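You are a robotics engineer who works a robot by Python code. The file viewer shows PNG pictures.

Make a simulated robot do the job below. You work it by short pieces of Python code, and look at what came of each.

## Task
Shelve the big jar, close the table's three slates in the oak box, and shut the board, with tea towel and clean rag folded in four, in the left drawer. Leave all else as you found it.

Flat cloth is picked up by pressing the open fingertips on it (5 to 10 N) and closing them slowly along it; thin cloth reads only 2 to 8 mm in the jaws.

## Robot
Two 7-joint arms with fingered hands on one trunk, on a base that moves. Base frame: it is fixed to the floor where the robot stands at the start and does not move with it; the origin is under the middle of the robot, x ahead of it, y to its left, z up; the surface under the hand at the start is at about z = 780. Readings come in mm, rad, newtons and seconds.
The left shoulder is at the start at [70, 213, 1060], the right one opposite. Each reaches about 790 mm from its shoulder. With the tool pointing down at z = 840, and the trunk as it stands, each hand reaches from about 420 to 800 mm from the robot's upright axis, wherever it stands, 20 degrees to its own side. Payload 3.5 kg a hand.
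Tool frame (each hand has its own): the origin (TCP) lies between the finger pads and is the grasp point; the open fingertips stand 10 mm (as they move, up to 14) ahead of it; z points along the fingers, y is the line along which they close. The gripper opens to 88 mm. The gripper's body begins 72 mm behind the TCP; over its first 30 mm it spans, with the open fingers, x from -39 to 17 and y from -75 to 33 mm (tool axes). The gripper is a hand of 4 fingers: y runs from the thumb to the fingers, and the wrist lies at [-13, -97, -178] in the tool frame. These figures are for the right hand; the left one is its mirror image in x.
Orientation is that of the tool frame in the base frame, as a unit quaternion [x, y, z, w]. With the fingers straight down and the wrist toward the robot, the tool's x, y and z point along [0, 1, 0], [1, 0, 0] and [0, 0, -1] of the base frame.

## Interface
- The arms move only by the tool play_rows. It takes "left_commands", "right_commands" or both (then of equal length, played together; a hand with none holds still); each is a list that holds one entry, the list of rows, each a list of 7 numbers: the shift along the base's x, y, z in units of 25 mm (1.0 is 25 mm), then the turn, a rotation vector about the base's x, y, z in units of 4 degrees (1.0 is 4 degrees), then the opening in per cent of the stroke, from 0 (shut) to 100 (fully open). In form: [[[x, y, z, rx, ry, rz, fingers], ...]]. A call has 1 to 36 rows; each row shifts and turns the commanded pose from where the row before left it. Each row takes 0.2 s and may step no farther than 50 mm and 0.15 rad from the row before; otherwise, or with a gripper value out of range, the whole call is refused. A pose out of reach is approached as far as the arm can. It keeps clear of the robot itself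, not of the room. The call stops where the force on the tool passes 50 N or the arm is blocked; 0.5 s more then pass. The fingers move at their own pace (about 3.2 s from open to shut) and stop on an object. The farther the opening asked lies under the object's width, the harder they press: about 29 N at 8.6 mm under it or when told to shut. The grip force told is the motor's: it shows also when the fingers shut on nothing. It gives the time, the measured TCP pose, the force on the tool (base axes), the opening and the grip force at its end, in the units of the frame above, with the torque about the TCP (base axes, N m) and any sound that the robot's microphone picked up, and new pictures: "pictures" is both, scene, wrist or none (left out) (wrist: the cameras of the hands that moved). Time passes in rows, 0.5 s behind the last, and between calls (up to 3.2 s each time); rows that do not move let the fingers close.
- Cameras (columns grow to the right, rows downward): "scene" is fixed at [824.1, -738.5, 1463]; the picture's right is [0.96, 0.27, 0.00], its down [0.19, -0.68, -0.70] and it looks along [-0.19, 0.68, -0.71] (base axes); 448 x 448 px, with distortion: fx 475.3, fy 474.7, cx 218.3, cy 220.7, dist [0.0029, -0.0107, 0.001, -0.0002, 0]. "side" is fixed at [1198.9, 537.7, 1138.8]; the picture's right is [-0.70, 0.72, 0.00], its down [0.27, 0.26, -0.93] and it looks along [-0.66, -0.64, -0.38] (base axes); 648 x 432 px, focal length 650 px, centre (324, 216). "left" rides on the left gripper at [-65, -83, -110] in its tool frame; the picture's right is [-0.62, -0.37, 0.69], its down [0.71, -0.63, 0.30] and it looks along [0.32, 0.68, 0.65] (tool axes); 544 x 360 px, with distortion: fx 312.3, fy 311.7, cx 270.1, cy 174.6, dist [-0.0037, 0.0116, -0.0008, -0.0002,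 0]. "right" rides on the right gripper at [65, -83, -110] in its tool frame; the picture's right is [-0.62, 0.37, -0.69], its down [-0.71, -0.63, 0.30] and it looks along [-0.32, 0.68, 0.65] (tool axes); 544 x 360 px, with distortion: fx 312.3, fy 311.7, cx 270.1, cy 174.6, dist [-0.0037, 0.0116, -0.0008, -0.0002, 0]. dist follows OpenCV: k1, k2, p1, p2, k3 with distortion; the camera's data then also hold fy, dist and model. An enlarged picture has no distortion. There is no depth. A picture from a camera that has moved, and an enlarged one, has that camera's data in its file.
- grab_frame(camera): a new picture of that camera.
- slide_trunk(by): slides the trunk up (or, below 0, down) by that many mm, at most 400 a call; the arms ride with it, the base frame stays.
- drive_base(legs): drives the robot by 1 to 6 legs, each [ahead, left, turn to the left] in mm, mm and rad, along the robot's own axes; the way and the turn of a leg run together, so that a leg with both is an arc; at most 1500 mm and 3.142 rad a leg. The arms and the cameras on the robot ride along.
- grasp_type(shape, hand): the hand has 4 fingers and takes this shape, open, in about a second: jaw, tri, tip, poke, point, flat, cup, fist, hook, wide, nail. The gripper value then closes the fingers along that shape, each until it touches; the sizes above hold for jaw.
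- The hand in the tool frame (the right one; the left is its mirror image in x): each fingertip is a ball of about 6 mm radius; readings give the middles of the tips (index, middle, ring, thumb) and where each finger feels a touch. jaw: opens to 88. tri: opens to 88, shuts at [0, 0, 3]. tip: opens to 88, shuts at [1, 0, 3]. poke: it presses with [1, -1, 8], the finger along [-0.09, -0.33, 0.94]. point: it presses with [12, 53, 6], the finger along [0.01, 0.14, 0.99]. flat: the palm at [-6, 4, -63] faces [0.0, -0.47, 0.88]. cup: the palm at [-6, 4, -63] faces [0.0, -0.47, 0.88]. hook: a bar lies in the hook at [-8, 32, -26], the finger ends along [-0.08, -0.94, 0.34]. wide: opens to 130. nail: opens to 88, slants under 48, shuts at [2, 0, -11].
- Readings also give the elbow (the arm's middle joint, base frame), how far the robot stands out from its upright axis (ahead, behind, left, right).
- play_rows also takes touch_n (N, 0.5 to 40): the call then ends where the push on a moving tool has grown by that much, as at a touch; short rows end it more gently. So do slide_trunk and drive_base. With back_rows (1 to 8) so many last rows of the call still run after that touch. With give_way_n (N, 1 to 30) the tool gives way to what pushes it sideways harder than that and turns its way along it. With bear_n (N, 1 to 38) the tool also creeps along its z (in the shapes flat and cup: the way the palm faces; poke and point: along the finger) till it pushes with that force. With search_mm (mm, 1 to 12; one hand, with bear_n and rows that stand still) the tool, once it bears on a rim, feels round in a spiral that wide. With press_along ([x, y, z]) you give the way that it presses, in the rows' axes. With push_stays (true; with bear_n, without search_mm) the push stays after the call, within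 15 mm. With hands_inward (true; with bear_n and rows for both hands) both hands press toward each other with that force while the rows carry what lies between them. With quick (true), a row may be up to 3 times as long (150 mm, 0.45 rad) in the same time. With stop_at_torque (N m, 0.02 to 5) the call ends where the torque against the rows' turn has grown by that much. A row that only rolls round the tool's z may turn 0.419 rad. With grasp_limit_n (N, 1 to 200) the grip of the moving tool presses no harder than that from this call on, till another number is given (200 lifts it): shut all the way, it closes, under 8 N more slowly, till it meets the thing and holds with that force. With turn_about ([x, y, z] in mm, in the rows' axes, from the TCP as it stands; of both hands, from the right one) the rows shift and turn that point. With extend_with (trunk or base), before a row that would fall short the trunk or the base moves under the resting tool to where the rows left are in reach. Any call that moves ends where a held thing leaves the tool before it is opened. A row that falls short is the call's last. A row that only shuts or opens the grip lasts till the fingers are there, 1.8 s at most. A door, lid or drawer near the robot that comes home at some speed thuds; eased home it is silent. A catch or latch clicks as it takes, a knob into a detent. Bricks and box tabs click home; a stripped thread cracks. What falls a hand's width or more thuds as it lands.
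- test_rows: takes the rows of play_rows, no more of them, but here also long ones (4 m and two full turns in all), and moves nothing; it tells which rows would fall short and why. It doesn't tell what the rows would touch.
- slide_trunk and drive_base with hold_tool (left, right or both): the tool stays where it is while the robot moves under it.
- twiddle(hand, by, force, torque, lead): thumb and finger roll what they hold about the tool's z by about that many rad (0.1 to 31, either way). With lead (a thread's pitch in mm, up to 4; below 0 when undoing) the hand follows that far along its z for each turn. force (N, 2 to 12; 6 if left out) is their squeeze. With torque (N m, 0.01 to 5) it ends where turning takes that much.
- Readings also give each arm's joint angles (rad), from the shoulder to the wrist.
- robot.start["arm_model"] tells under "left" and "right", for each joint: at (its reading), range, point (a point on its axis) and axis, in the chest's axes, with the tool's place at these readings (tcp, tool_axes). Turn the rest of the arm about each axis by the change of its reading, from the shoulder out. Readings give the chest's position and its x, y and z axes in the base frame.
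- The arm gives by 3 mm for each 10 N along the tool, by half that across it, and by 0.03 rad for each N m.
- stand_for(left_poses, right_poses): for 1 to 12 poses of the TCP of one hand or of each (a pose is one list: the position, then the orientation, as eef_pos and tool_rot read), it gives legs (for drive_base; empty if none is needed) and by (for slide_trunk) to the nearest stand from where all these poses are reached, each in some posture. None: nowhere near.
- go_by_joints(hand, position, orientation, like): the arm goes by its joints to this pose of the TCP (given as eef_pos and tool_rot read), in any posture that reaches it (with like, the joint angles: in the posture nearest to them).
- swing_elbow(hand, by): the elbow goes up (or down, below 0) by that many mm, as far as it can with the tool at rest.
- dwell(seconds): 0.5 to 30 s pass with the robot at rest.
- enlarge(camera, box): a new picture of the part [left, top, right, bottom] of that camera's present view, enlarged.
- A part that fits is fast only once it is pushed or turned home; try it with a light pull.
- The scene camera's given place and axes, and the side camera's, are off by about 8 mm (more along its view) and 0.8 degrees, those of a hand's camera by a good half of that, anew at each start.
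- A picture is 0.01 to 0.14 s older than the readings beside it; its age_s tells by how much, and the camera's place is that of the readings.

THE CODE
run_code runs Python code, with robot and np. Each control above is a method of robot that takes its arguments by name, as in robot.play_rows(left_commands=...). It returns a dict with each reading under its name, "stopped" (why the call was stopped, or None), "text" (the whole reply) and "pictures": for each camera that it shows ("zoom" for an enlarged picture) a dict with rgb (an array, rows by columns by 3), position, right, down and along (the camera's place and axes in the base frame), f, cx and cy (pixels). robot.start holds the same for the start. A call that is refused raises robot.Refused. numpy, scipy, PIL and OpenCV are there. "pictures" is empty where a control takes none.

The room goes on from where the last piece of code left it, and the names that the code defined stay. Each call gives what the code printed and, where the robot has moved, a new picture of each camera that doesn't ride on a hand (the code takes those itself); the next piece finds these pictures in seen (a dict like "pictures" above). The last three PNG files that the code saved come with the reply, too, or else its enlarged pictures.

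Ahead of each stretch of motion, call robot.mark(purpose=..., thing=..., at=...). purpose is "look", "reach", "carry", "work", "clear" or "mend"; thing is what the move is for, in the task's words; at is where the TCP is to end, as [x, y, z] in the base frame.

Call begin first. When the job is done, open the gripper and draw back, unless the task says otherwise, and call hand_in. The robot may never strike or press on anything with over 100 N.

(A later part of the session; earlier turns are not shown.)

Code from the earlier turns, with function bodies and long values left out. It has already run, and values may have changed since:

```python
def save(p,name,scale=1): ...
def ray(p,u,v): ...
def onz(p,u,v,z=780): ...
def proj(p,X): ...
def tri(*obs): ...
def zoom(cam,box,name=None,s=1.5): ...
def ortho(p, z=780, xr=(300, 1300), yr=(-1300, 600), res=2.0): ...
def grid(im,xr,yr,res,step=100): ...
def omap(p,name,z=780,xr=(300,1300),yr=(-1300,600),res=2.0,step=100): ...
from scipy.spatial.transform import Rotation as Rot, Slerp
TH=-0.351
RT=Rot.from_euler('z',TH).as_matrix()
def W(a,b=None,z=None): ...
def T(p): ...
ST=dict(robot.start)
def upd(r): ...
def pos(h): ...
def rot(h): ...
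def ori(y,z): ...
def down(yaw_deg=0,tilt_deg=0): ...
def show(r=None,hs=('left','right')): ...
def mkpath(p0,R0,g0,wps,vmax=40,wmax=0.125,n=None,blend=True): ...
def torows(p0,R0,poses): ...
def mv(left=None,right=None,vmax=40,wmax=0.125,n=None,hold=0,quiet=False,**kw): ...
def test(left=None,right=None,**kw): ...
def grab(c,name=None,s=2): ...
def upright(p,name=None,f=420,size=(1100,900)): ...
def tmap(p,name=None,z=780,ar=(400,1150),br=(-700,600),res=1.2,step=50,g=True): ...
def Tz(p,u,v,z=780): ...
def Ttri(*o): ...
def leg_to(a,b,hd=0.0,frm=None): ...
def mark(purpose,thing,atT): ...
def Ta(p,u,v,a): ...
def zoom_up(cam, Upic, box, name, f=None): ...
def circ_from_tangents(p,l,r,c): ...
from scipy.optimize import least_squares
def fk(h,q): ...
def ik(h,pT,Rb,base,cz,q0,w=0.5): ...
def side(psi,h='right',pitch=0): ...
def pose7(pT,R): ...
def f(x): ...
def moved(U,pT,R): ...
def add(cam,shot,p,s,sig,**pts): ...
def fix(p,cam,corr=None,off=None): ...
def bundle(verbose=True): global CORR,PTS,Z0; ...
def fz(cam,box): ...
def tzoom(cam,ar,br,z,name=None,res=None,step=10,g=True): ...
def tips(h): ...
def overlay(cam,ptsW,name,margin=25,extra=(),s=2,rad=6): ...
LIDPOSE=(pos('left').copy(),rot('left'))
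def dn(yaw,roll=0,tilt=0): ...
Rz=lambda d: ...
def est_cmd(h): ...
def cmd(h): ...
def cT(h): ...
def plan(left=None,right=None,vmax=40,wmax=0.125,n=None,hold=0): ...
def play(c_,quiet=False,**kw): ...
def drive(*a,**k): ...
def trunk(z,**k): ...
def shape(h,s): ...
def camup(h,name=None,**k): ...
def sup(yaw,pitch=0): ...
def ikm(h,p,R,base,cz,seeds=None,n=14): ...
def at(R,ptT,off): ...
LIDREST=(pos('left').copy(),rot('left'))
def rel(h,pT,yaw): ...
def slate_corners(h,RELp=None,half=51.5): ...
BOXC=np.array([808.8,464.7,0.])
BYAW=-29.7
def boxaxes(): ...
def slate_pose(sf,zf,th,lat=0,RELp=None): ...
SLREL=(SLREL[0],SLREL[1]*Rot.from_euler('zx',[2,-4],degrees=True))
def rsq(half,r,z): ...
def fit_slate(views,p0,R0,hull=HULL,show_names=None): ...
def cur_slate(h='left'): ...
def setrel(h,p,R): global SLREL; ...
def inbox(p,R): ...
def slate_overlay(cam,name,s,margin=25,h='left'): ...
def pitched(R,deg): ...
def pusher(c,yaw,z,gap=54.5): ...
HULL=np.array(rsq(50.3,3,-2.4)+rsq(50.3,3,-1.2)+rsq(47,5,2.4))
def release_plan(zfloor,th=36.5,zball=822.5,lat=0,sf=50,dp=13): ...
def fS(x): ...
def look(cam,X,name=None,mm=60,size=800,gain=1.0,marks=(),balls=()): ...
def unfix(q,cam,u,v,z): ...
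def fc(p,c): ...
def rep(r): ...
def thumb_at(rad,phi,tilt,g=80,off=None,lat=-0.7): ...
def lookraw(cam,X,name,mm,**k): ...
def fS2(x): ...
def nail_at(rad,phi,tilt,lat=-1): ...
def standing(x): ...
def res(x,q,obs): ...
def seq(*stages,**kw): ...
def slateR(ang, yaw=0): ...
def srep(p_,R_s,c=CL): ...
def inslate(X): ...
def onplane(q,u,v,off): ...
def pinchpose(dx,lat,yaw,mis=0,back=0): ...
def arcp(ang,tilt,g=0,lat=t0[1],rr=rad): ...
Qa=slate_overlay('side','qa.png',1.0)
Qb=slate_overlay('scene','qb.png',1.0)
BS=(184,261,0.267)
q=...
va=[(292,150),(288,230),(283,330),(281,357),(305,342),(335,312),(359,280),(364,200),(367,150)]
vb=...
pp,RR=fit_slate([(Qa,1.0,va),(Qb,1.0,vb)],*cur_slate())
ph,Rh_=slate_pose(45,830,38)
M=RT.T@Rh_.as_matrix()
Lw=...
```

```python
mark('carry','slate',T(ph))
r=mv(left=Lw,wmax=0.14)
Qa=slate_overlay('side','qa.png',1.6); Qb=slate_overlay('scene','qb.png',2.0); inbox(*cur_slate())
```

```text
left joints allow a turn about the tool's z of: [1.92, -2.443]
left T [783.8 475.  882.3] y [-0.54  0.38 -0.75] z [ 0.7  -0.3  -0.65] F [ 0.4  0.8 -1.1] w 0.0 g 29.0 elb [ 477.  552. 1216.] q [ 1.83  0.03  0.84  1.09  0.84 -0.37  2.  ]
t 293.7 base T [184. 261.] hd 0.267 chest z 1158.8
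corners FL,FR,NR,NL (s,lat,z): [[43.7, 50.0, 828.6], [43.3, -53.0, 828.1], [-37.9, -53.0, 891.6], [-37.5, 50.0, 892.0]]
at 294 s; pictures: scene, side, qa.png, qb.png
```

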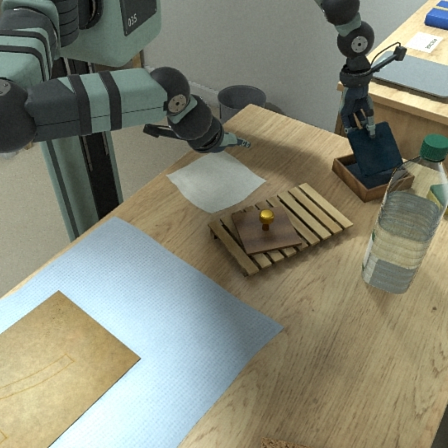

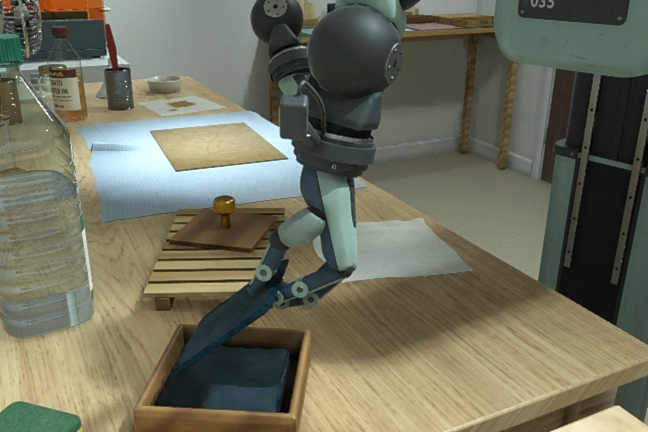

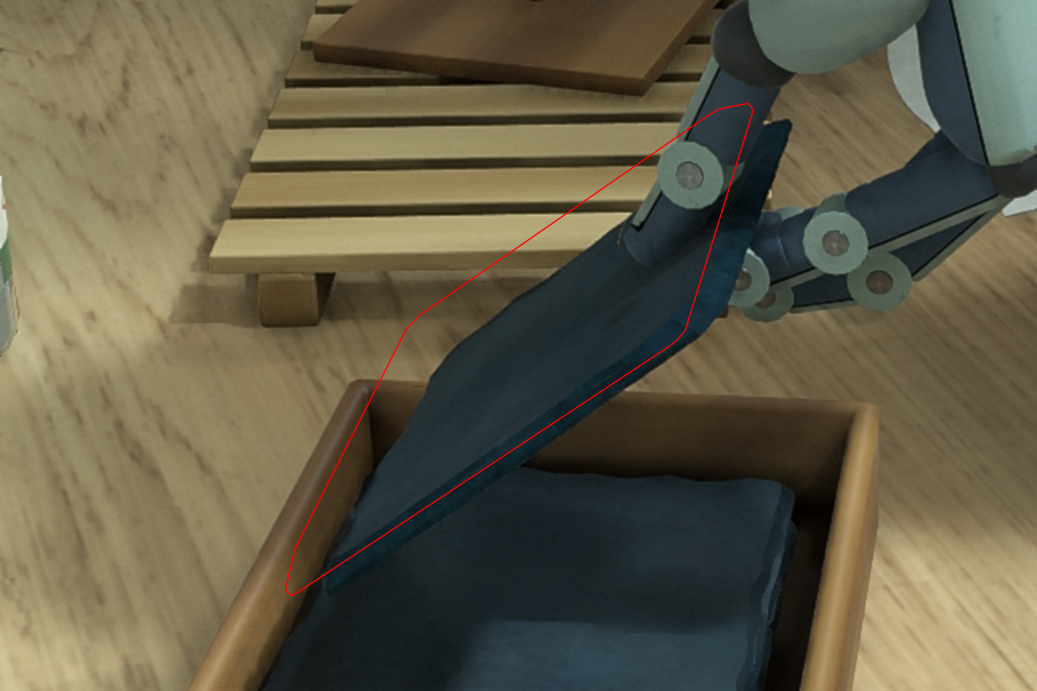

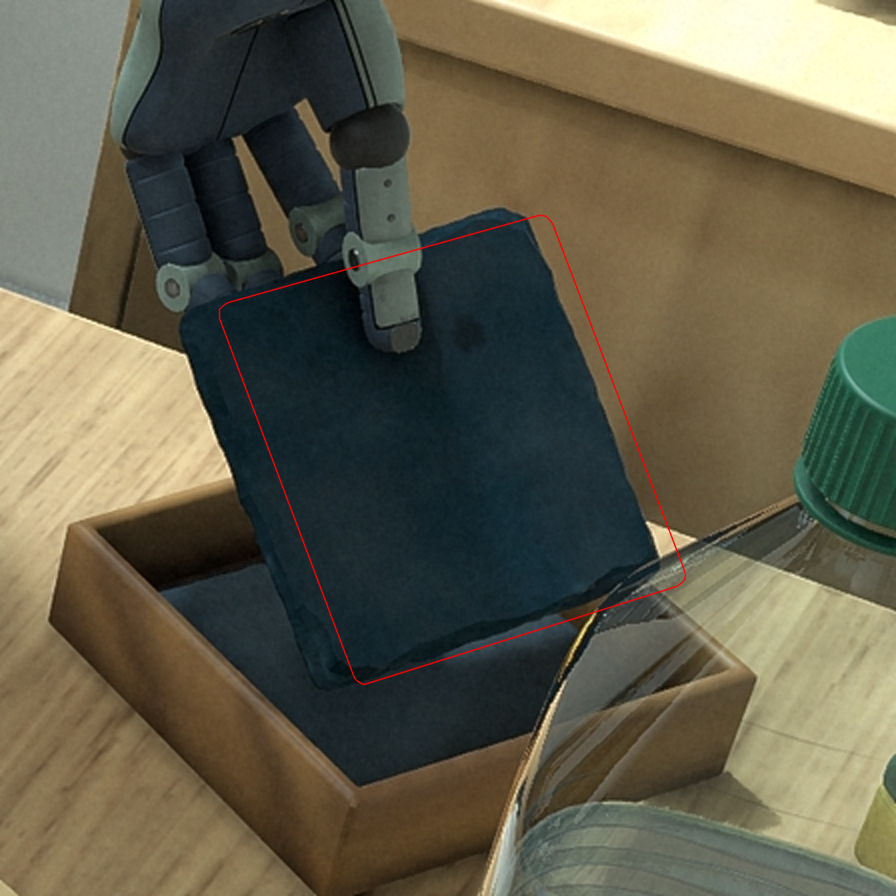

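```python
va=[(326,568),(372,476),(405,425),(440,366),(500,312),(570,263),(770,123),(790,130),(765,205),(735,290),(700,337),(620,392),(500,476),(400,546),(335,592)]
vb=[(181,325),(200,388),(235,480),(275,580),(305,665),(330,688),(400,673),(480,643),(560,612),(650,540),(615,455),(580,352),(545,255),(505,209),(440,226),(300,274),(200,306)]
pp,RR=fit_slate([(Qa,1.6,va),(Qb,2.0,vb)],*cur_slate()); setrel('left',pp,RR); print(SLREL[0].round(1),SLREL[1].as_matrix().round(2)); inbox(pp,RR)
Qa=slate_overlay('side','qa.png',1.4); Qb=slate_overlay('scene','qb.png',1.8)
(p1,R1_),w1,w2,w3=release_plan(793.5,32,sf=49.5,dp=12)
print(T(p1)); M=RT.T@R1_.as_matrix(); print(M[:,1],M[:,2])
```

```text
rms 0.57
[ 4.7  2.4 34. ] [[ 0.07 -1.   -0.  ]
 [-0.03 -0.   -1.  ]
 [ 1.    0.07 -0.03]]
corners FL,FR,NR,NL (s,lat,z): [[37.4, 47.2, 826.8], [34.0, -55.5, 820.2], [-45.8, -57.0, 885.3], [-42.4, 45.7, 891.8]]
ball -20.7 837.1
[792.53 476.67 842.71]
[-0.49  0.27 -0.83] [ 0.75 -0.35 -0.56]
at 294 s; pictures: qa.png, qb.png
```

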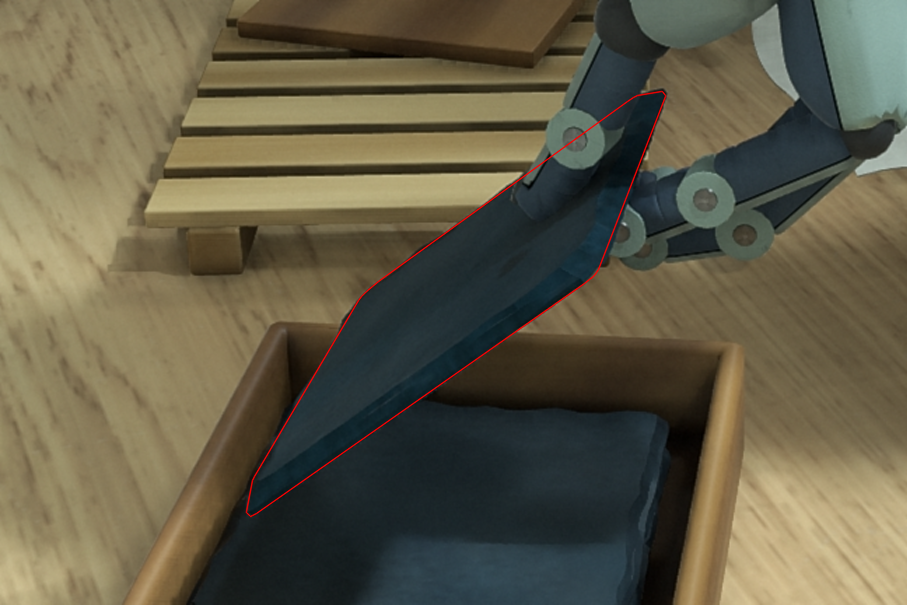

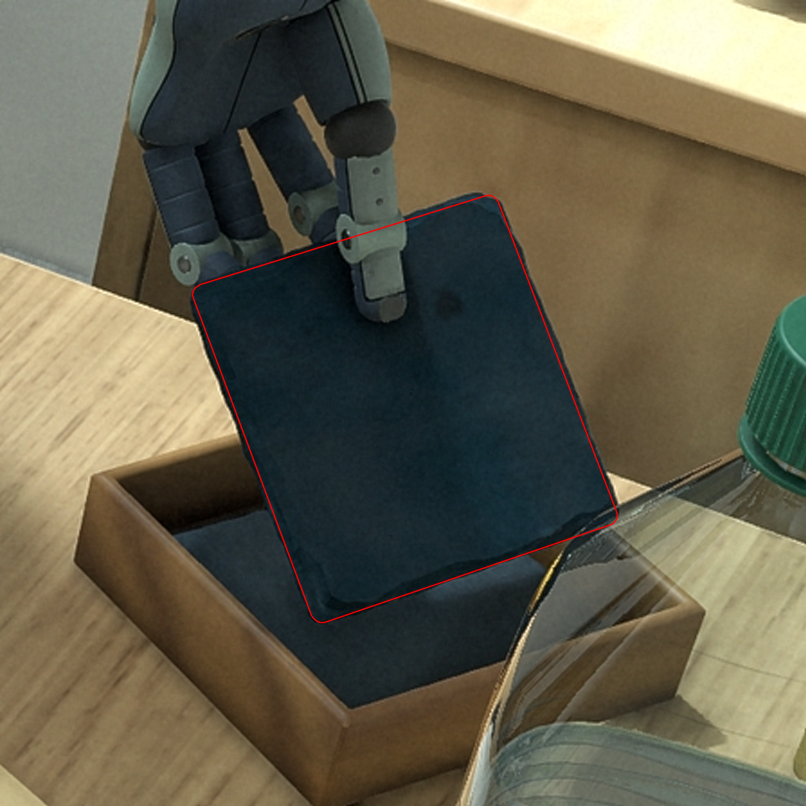

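```python
pa,Ra_=slate_pose(48,812,34)
mark('carry','slate',T(p1))
r=mv(left=[(pa,Ra_,0),(p1,R1_,0)],vmax=7,wmax=0.04,touch_n=5)
inbox(*cur_slate())
Qa=slate_overlay('side','qa.png',1.4); Qb=slate_overlay('scene','qb.png',1.8)
```

```text
left joints allow a turn about the tool's z of: [3.142, -2.443]
left T [790.5 476.4 841.9] y [-0.48  0.28 -0.83] z [ 0.75 -0.35 -0.56] F [-0.2  0.9  0.1] w 0.0 g 29.0 elb [ 475.  580. 1183.] q [ 1.71  0.12  0.88  1.11  0.69 -0.25  2.  ]
t 296.1 base T [184. 261.] hd 0.267 chest z 1158.8
corners FL,FR,NR,NL (s,lat,z): [[47.8, 50.5, 791.8], [47.8, -52.5, 791.4], [-39.6, -52.7, 845.9], [-39.6, 50.3, 846.2]]
at 296 s; pictures: scene, side, qa.png, qb.png
```

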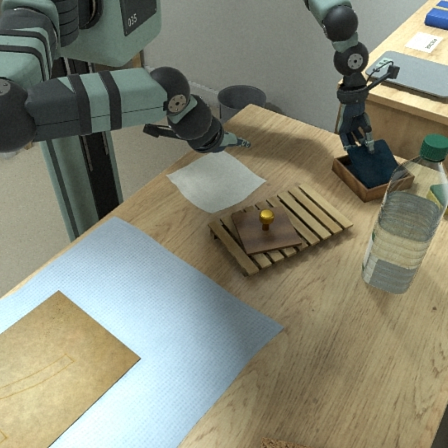

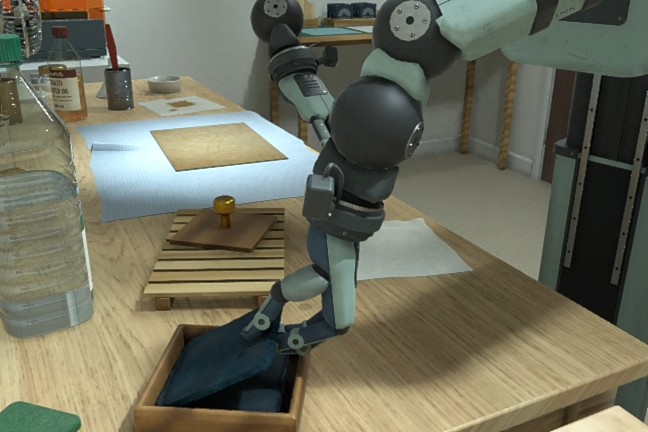

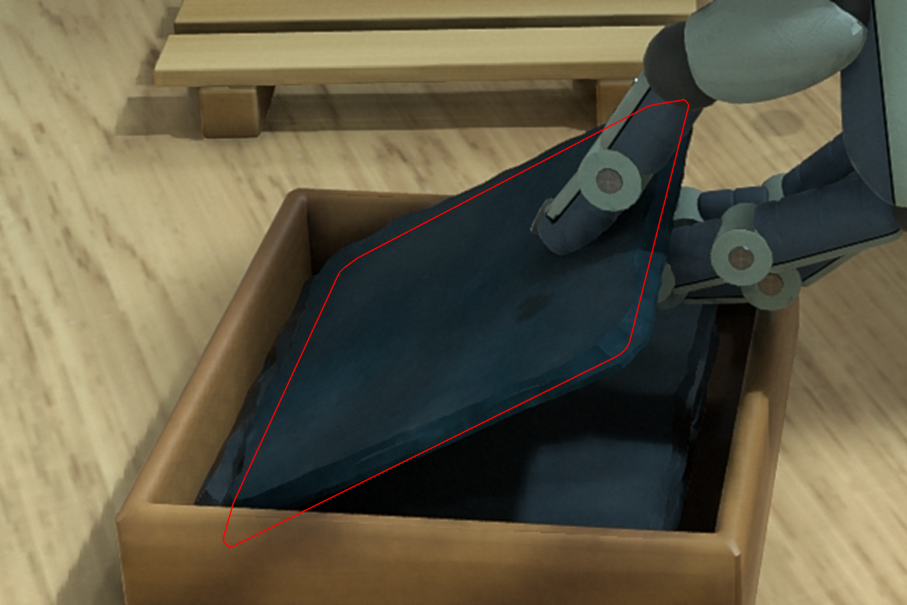

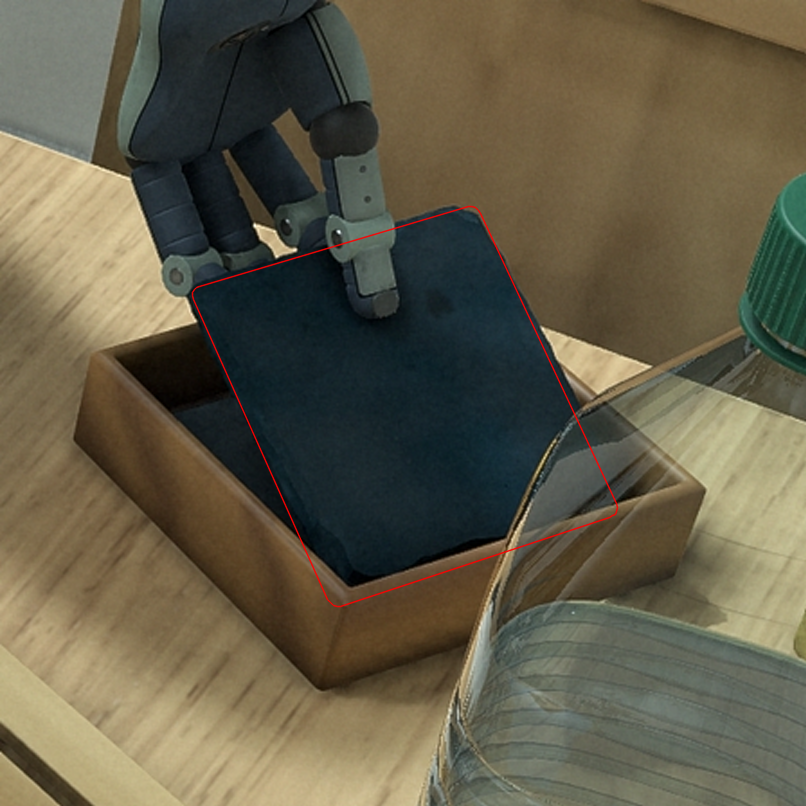

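```python
mark('clear','slate in the oak box',T(w2[-1][0]))
r=mv(left=w1,n=5,hold=1)
Qa=look('side',W(BOXC+[0,0,815]),'qa.png',200,size=700)
r=mv(left=w2,vmax=5,touch_n=6)
Qa=look('side',W(BOXC+[0,0,805]),'qb.png',200,size=700); Qb=look('scene',W(BOXC+[0,0,805]),'qc.png',220,size=700)
```

```text
left joints allow a turn about the tool's z of: [1.92, -2.094]
left T [799.  471.1 847.9] y [-0.63  0.36 -0.69] z [ 0.63 -0.29 -0.72] F [ 0.1  0.5 -0.4] w 23.1 g 0.1 elb [ 490.  497. 1165.] q [ 1.67 -0.18  0.67  0.65  0.85 -0.68  1.94]
t 298.4 base T [184. 261.] hd 0.267 chest z 1158.8
left joints allow a turn about the tool's z of: [5.934, -2.443]
left T [763.8 490.4 837. ] y [-0.63  0.36 -0.69] z [ 0.63 -0.29 -0.72] F [0.2 0.6 0.2] w 23.2 g 0.1 elb [ 482.  551. 1188.] q [ 1.74  0.02  0.81  1.01  0.87 -0.44  1.97]
t 301.0 base T [184. 261.] hd 0.267 chest z 1158.8
at 301 s; pictures: scene, side, qa.png, qb.png, qc.png
```

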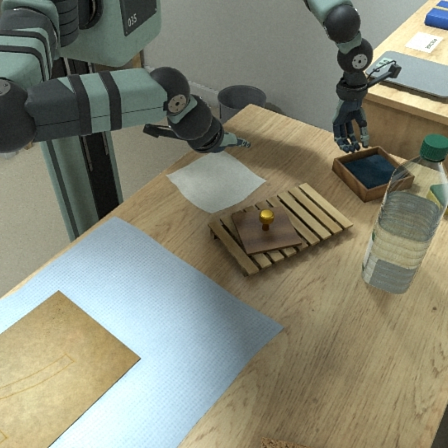

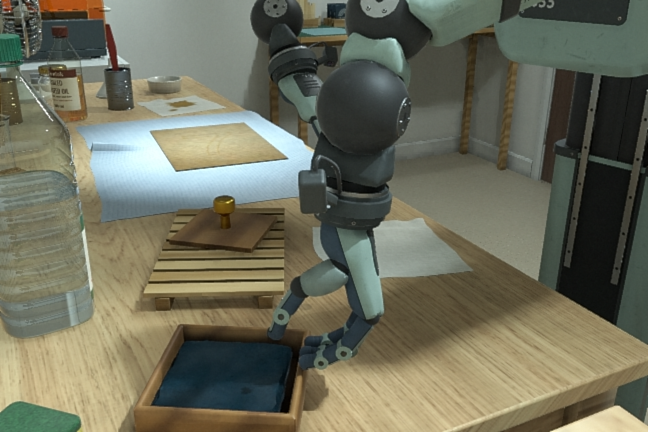

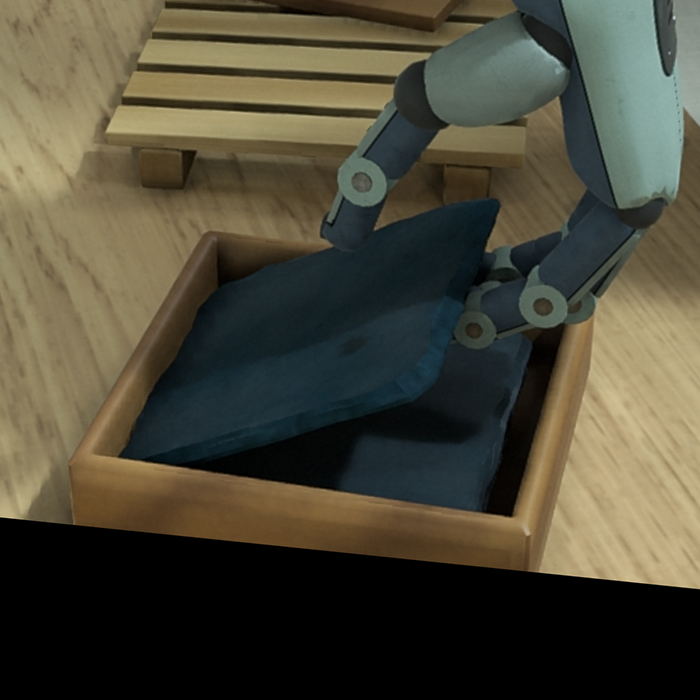

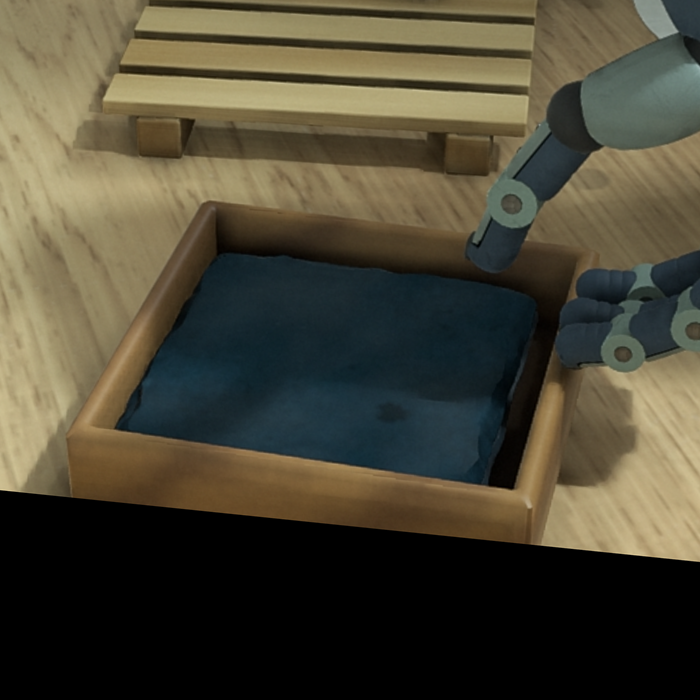

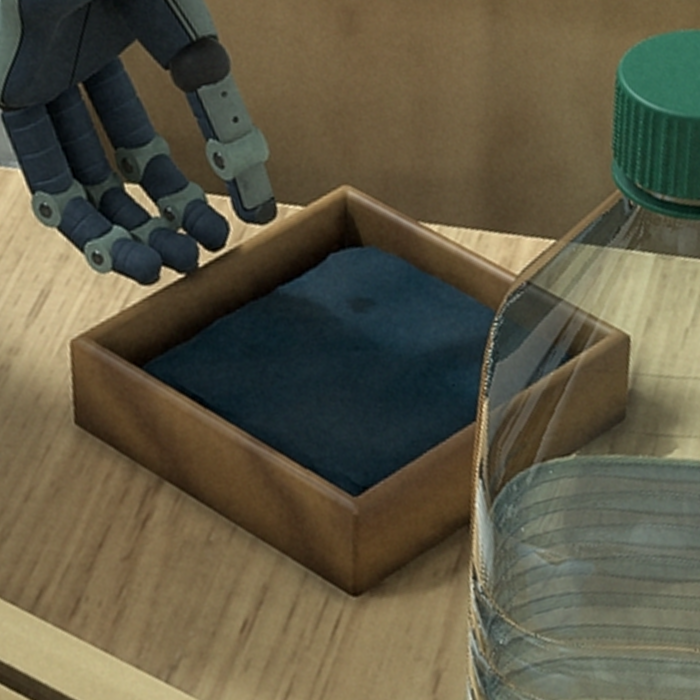

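```python
A1=look('scene',W(717,165,820),'qa.png',200,size=800); A2=look('side',W(717,165,820),'qb.png',200,size=800)
print(T(LIDREST[0]) if isinstance(LIDREST,(tuple,list)) else LIDREST, LIDPOSE)
```

```text
[719.86 165.29 842.9 ] (array([924.6, 158.6, 826.9]), Rotation.from_matrix(array([[ 0.42,  0.91,  0.  ],
                            [ 0.91, -0.42,  0.  ],
                            [ 0.  ,  0.  , -1.  ]])))
at 301 s; pictures: qa.png, qb.png
```

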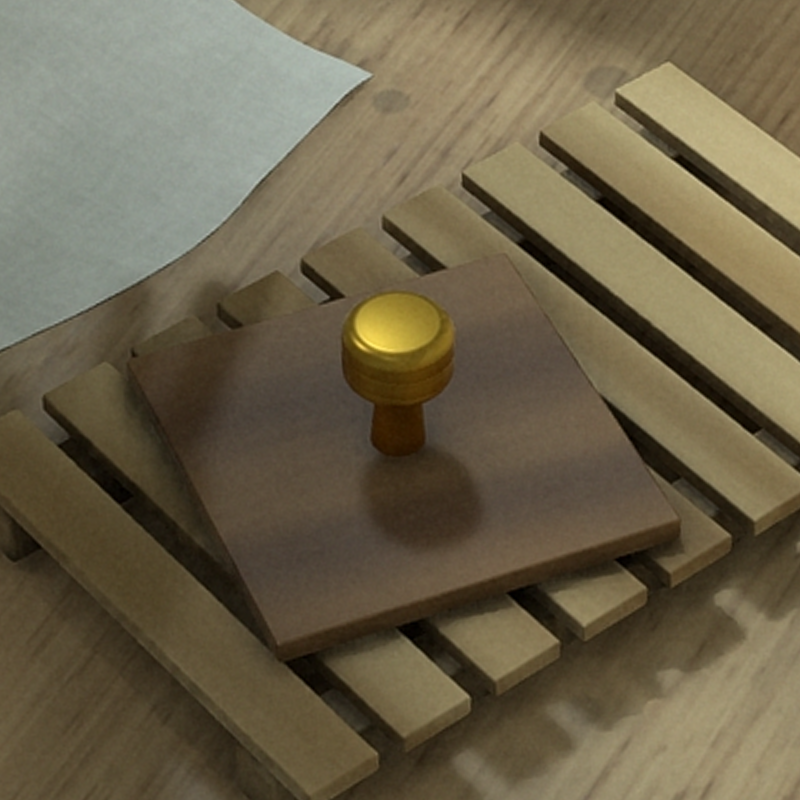

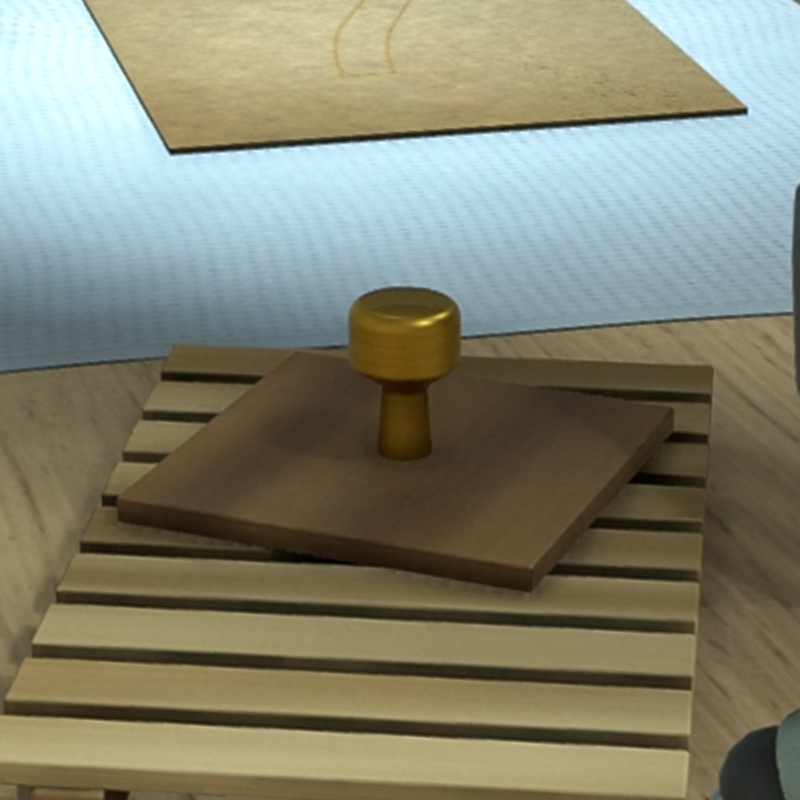

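```python
LC=[Ttri((A1,)+a,(A2,)+b) for a,b in[((127,360),(673,408)),((507,253),(532,570)),((680,518),(118,500)),((277,645),(294,351))]]
for x in LC: print(x)
LC=np.array([x[0] for x in LC]); print(LC.mean(0),np.linalg.norm(LC-np.roll(LC,1,0),axis=1)); d=(LC[2]-LC[1])+(LC[3]-LC[0]); print('yaw',np.degrees(np.arctan2(d[1],d[0])))
print('knob top',Ttri((A1,399,321),(A2,405,302)),'stem foot',Ttri((A1,398,438),(A2,404,452)))
RK=down(-12); KT=np.array([717.5,165,843.])
Lw=w3+[(W(705,440,900),down(70,5),60),(W(712,260,910),down(10,0),75),(W(KT+[0,0,42]),RK,70)]
Rw_=[(W(610,60,900),down(80),100),(W(640,-60,900),down(50),100)]
r=test(left=Lw,right=Rw_,wmax=0.14)
for (p,R,g),(p2,R2,g2) in list(zip(mkpath(*cmd('left'),25,Lw,n=24),mkpath(*cmd('right'),100,Rw_,n=24)))[::3]:
    print(T(p).round(0),'camL',T(p+R.apply([-65,-83,-110])).round(0),'R',T(p2).round(0),'Rtip',T(p2+R2.apply([0,90,-16])).round(0),'Rwrist',T(p2+R2.apply([-13,-97,-178])).round(0))
```

```text
(array([640.8, 157.4, 805.9]), [0.2, 0.2])
(array([708.3, 241.1, 805.5]), [0.4, 0.4])
(array([791.1, 173.7, 805.8]), [0.2, 0.2])
(array([724.1,  89.6, 806.2]), [0.2, 0.2])
[716.07 165.45 805.85] [107.4  107.53 106.76 107.53]
yaw -39.1444689337891
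knob top (array([716.1, 165.8, 846.2]), [0.2, 0.2]) stem foot (array([716.1, 165.4, 805.9]), [0.1, 0.1])
25 rows: every row is in reach
left fingertips at the last pose, as now bent (base frame): [[740.0, -104.0, 880.0], [748.0, -92.0, 880.0], [756.0, -81.0, 883.0], [713.0, -81.0, 881.0]]
right fingertips at the last pose, as now bent (base frame): [[643.0, -229.0, 917.0], [659.0, -241.0, 913.0], [664.0, -259.0, 920.0], [604.0, -223.0, 940.0]]
[754. 499. 855.] camL [765. 558. 995.] R [587. 175. 880.] Rtip [579. 264. 897.] Rwrist [ 607.   78. 1057.]
[733. 492. 880.] camL [ 768.  520. 1025.] R [594. 138. 886.] Rtip [594. 228. 903.] Rwrist [ 607.   40. 1064.]
[724. 475. 886.] camL [ 775.  456. 1028.] R [602. 101. 893.] Rtip [609. 191. 909.] Rwrist [ 606.    3. 1071.]
[715. 458. 893.] camL [ 765.  392. 1020.] R [609.  64. 899.] Rtip [624. 153. 915.] Rwrist [ 606.  -34. 1077.]
[706. 441. 900.] camL [ 737.  335. 1004.] R [616.  36. 900.] Rtip [641. 122. 916.] Rwrist [ 602.  -61. 1078.]
[708. 374. 904.] camL [ 697.  263. 1008.] R [623.   8. 900.] Rtip [658.  91. 916.] Rwrist [ 597.  -86. 1078.]
[710. 302. 908.] camL [ 659.  207. 1015.] R [630. -19. 900.] Rtip [674.  59. 916.] Rwrist [ 593. -110. 1078.]
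[715. 217. 899.] camL [ 631.  152. 1009.] R [637. -46. 900.] Rtip [690.  26. 916.] Rwrist [ 589. -132. 1078.]
at 301 s; pictures: scene, side
```

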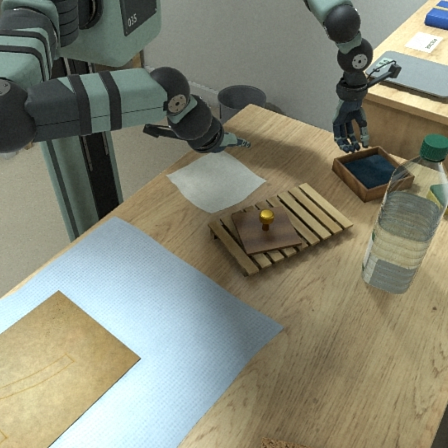

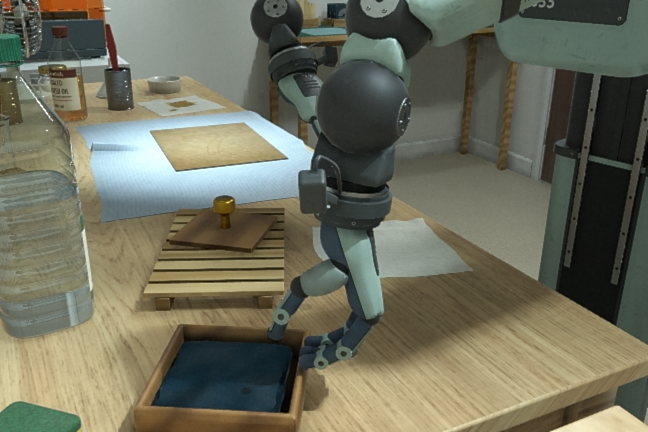

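```python
KT=np.array([718.5,165.5,842.])
Lw=w3+[(W(705,440,900),down(70,5),55),(W(712,260,905),down(10,0),66),(W(KT+[0,0,28]),RK,66)]
mark('reach','lid of the oak box',KT)
r=mv(left=Lw,right=Rw_,wmax=0.14)
tl=tips('left')
A1=look('scene',W(717,165,850),'qa.png',150,size=700,balls=tl); A2=look('side',W(717,165,850),'qb.png',150,size=700,balls=tl)
```

```text
left joints allow a turn about the tool's z of: [0.873, 0.0] | right joints allow a turn about the tool's z of: [1.222, -0.873]
left T [715.6 165.5 867.8] y [ 0.98 -0.2   0.  ] z [ 0. -0. -1.] F [0.1 0.  0.4] w 58.4 g 0.1 elb [ 474.  420. 1096.] q [ 1.3  -0.4   1.76  0.91  1.03  0.78 -1.1 ]
right T [639.1 -60.  899.5] y [ 0.64  0.77 -0.  ] z [-0.01  0.   -1.  ] F [ 0.6 -0.3  0.2] w 0.0 g 0.0 elb [ 335. -217. 1170.] q [ 1.39  1.84  1.62  1.98  0.85 -0.27 -1.96]
t 308.6 base T [184. 261.] hd 0.267 chest z 1159.3
at 309 s; pictures: scene, side, qa.png, qb.png
```

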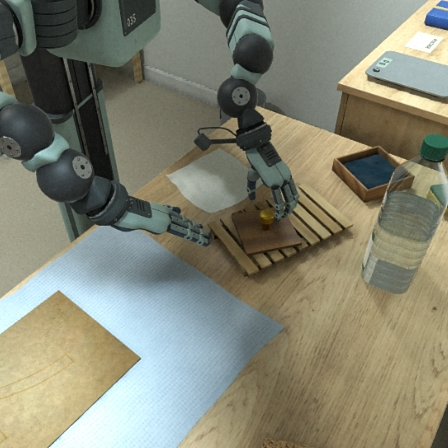

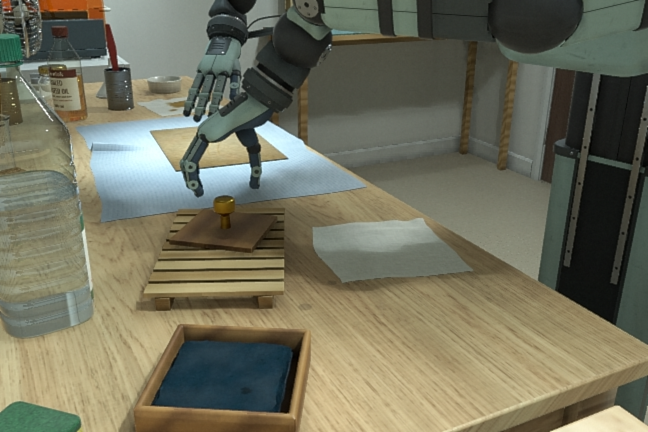

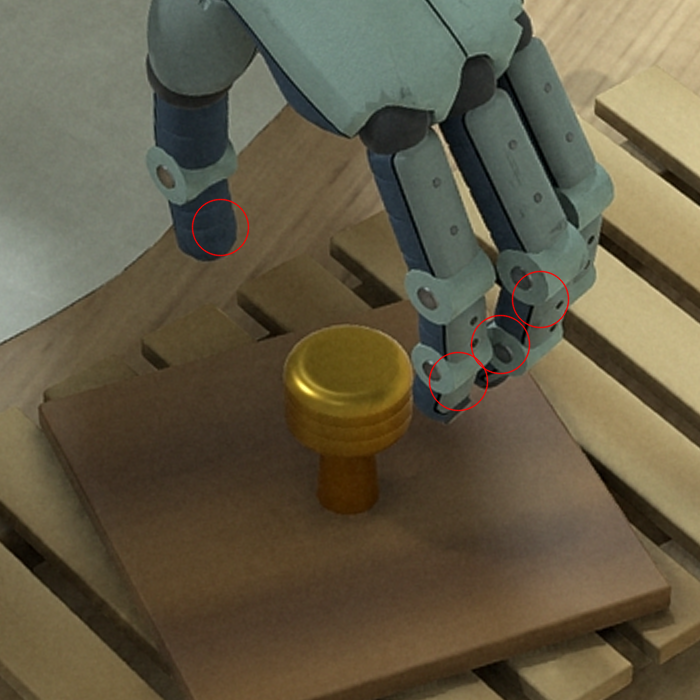

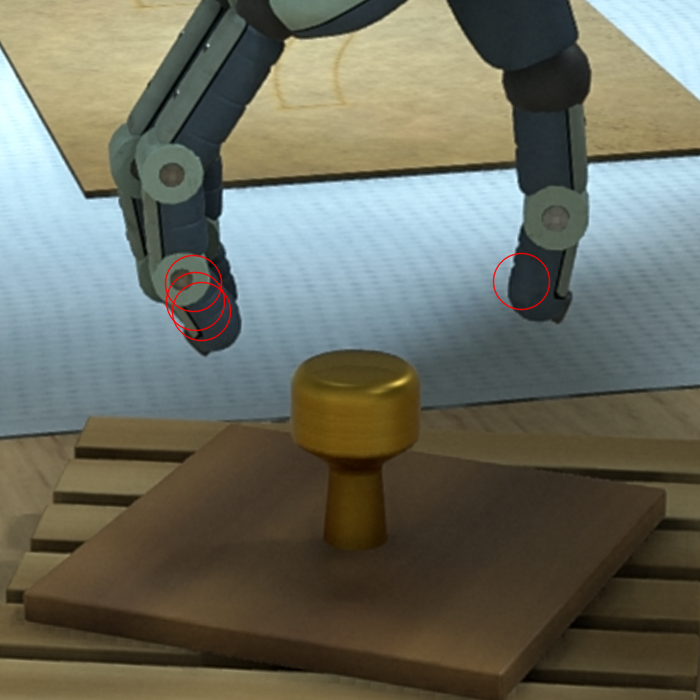

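```python
RK=down(-22); KT=np.array([719.0,164.5,842.5])
c=plan(left=[(W(KT+[0,0,14]),RK,58),(W(KT),RK,52)],vmax=9,wmax=0.06)
c['left_commands'][0]+=[[0,0,0,0,0,0,0]]*2
r=robot.test_rows(**c); print(r['text'][:200])
mark('reach','lid of the oak box',KT)
r=play(c,grasp_limit_n=15); print(ST['left_fingertips'],r.get('left_touch'))
A1=look('scene',W(717,165,830),'qa.png',180,size=700); A2=look('side',W(717,165,830),'qb.png',180,size=700)
```

```text
every row is in reach
left fingertips at the last pose, as now bent (base frame): [[752.0, -119.0, 837.0], [762.0, -109.0, 837.0], [771.0, -98.0, 840.0], [704.0, -69.0, 837.0]]
left joints allow a turn about the tool's z of: [0.698, 0.0]
left T [716.5 164.4 840.9] y [ 0.93 -0.37  0.  ] z [ 0.  0. -1.] F [ 0.3 -0.1  0.5] w 19.6 g 10.3 elb [ 475.  433. 1086.] q [ 1.28 -0.35  1.66  0.92  0.89  0.63 -1.28]
t 312.5 base T [184. 261.] hd 0.267 chest z 1159.3
[[-5.3, 14.2, 3.0], [10.2, 16.9, 3.1], [22.7, 10.8, 0.3], [-0.1, -17.2, 2.0]] [[-3.2, 10.4, 3.0], [8.8, 13.8, 3.7], None, [1.9, -13.0, 1.5]]
at 313 s; pictures: scene, side, qa.png, qb.png
```

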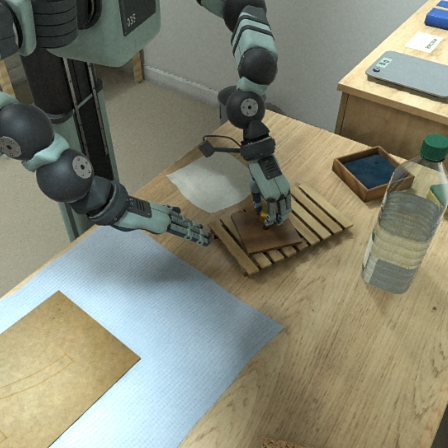

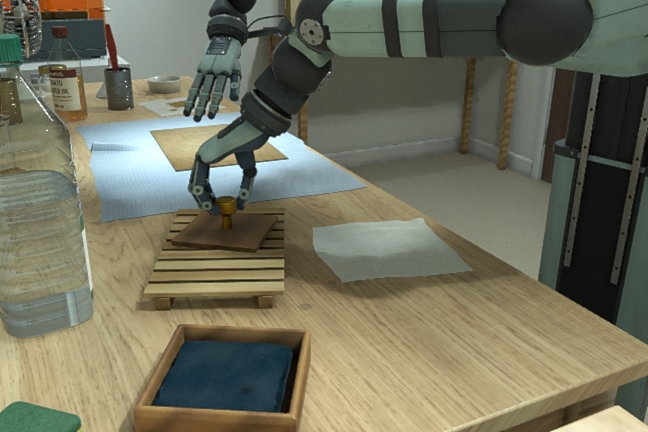

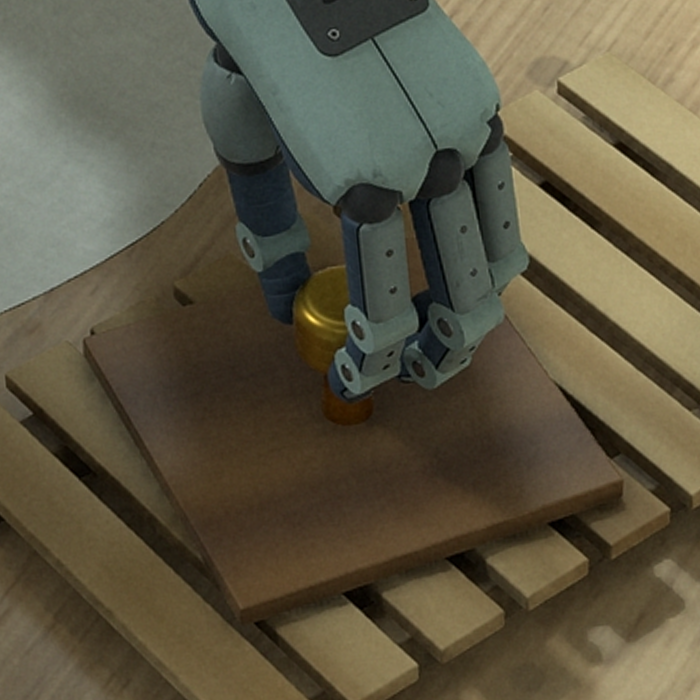

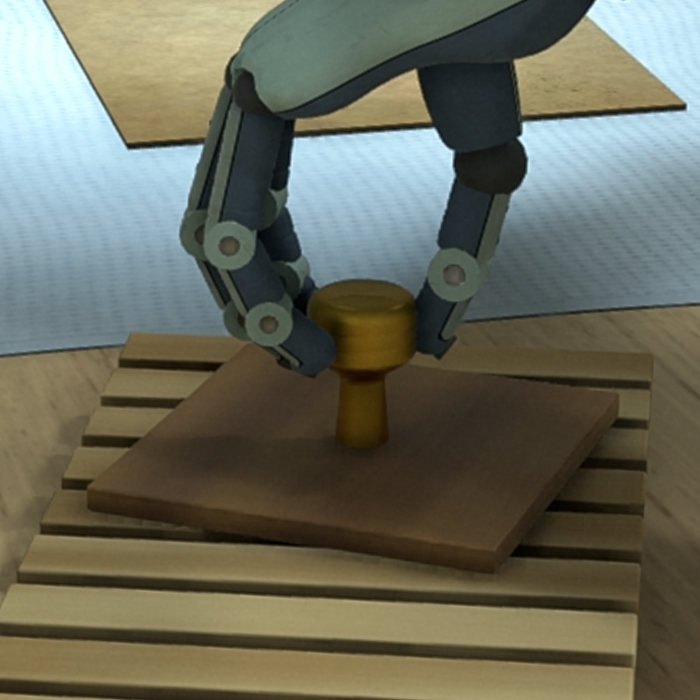

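```python
LC=[Ttri((A1,)+a,(A2,)+b) for a,b in[((85,338),(618,394)),((622,482),(88,490))]]
for x in LC: print(x)
c0=(LC[0][0]+LC[1][0])/2; d=LC[1][0]-LC[0][0]; ly=np.degrees(np.arctan2(d[1],d[0]))-45; print(c0,ly)
Rb_=down(-22+(BYAW-ly)); off=Rot.from_euler('z',BYAW-ly,degrees=True).apply(cT('left')-c0); print(off)
HOV=np.array([BOXC[0]+off[0],BOXC[1]+off[1],cT('left')[2]+20])
pL,RLc=cmd('left')
mark('carry','lid of the oak box',HOV-[0,0,19])
r=mv(left=[(pL+[0,0,30],RLc,0),(W(HOV+[-15,-48,14]),Rb_,0),(W(HOV),Rb_,0)],vmax=32)
B1=look('scene',W(BOXC+[0,0,815]),'qa.png',220,size=900); B2=look('side',W(BOXC+[0,0,825]),'qb.png',200,size=900)
```

```text
(array([640.1, 157.8, 805.9]), [0.3, 0.3])
(array([789.4, 177.7, 805.2]), [0.1, 0.1])
[714.75 167.75 805.55] -37.407870375956286
[ 4.65 -2.65 36.95]
left joints allow a turn about the tool's z of: [0.349, -1.222]
left T [811.8 462.1 860.8] y [ 0.97 -0.25 -0.  ] z [-0.  0. -1.] F [ 0.1 -0.2 -0.7] w 19.9 g 15.0 elb [ 468.  590. 1110.] q [ 1.39  0.18  1.72  0.87  0.87  0.26 -1.58]
t 315.4 base T [184. 261.] hd 0.267 chest z 1159.7
at 315 s; pictures: scene, side, qa.png, qb.png
```

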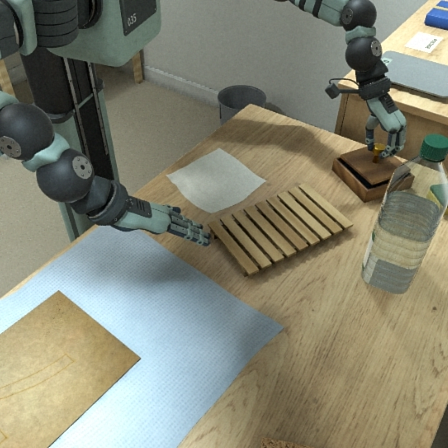

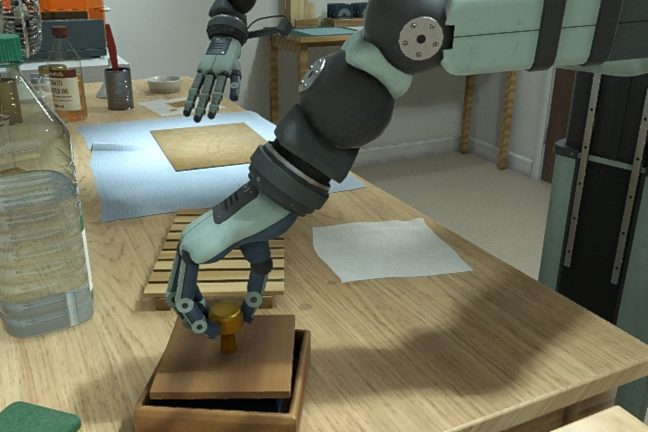

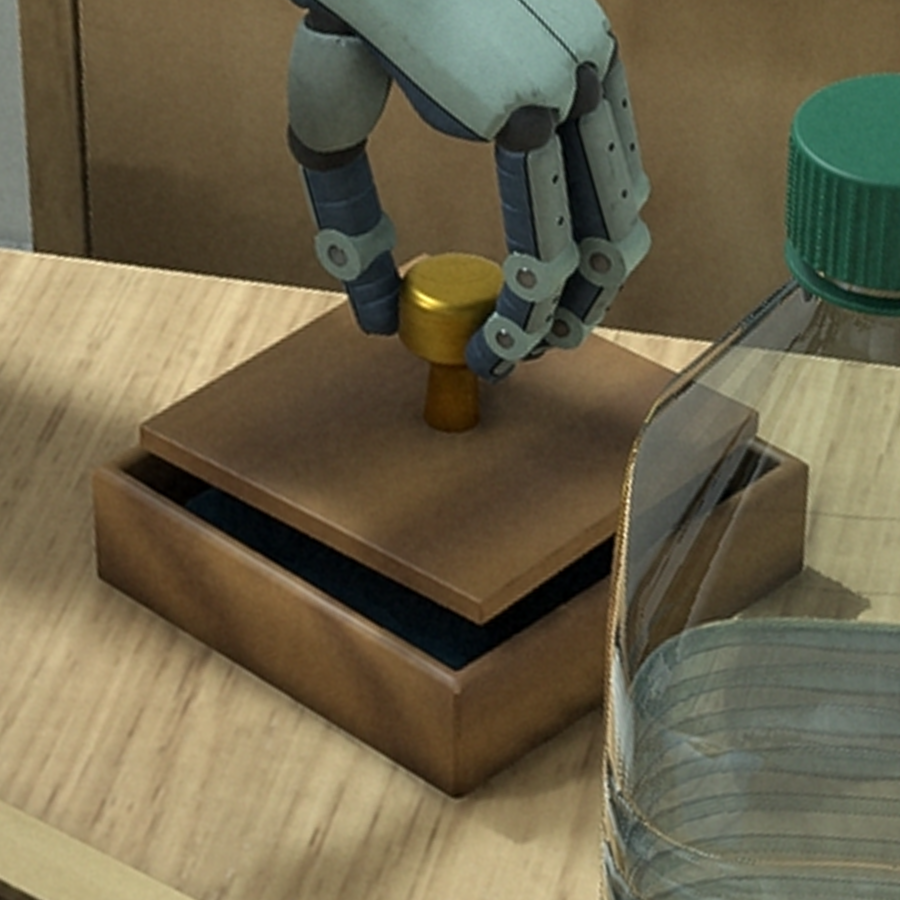

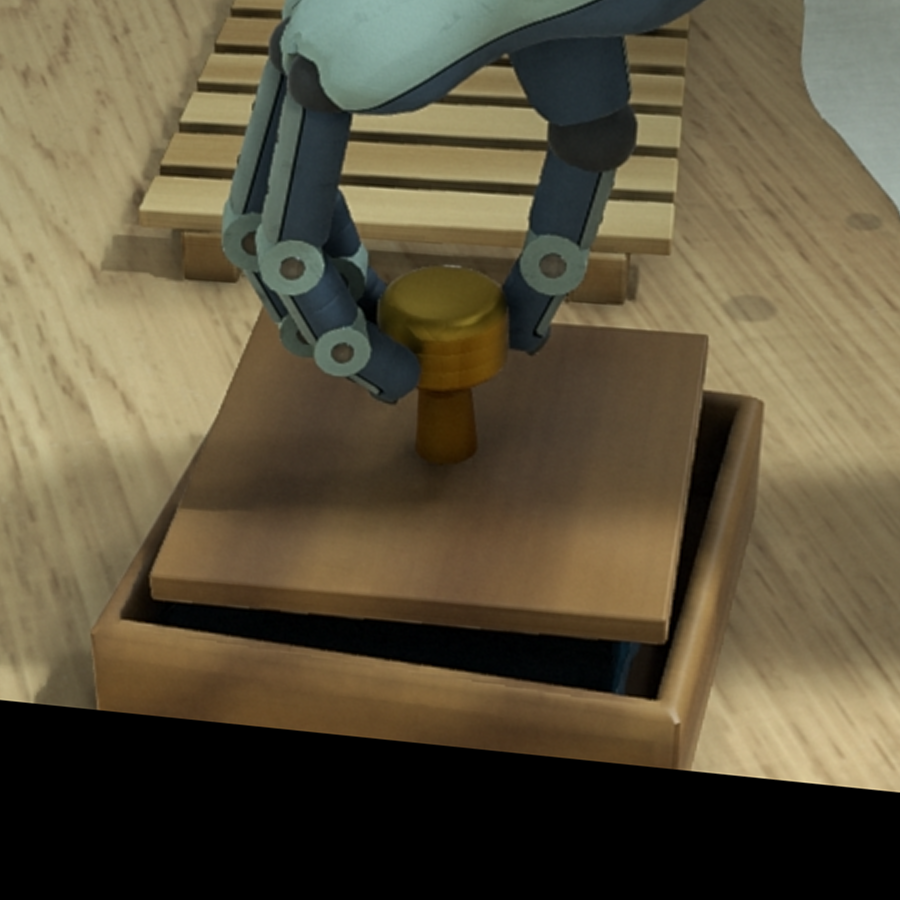

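```python
e,l=boxaxes()
def bc(X): d=np.array(X)-BOXC; return np.array([d@e,d@l,X[2]]).round(1)
Lc=[Ttri((B1,)+a,(B2,)+b) for a,b in[((141,428),(708,336)),((757,411),(150,578)),((424,254),(667,622))]]
print([(bc(x[0]).tolist(),x[1]) for x in Lc])
Bc=[Ttri((B1,)+a,(B2,)+b) for a,b in[((93,472),(764,400)),((809,463),(91,631))]]
print([(bc(x[0]).tolist(),x[1]) for x in Bc], bc(Tz(B1,459,689,809)),bc(Tz(B2,679,722,809)))
print('inner',[bc(Tz(B2,u,v,809.5)) for u,v in[(120,618),(660,700)]],[bc(Tz(B1,u,v,809.5)) for u,v in[(457,670),(113,466)]])
sq=np.array([[-1,-1,0],[1,1,0],[-1,1,0],[1,-1,0]])*53.7
def f(x):
    X=np.array([W(BOXC+x[0]*e+x[1]*l+[0,0,x[2]])]*4)+(Rot.from_euler('z',TH+np.radians(BYAW))*Rot.from_euler('zyx',x[3:],degrees=True)).apply(sq)
    return np.concatenate([(proj(B1,X)-[(141,428),(757,411),(424,254),(483,601)]).ravel(),(proj(B2,X[:3])-[(708,336),(150,578),(667,622)]).ravel()])
s=least_squares(f,[0,0,825,0,0,0]); print(s.x.round(1),np.abs(s.fun).max()); LX=s.x
```

```text
[([-48.9, -57.5, 827.5], [0.4, 0.4]), ([50.5, 56.6, 822.0], [0.5, 0.5]), ([-56.6, 49.6, 823.5], [0.1, 0.1])]
[([-62.9, -61.2, 809.3], [0.4, 0.4]), ([62.8, 62.0, 809.9], [0.2, 0.2])] [ 60.9 -60.9 809. ] [-61.9  62.7 809. ]
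inner [array([ 58.7,  56.1, 809.5]), array([-57.1,  57.2, 809.5])] [array([ 56.1, -56.6, 809.5]), array([-60.6, -56.3, 809.5])]
[  0.8  -0.3 824.9   4.1   0.4  -2.4] 3.3104990466932804
at 315 s; pictures: none, as the robot has not moved
```

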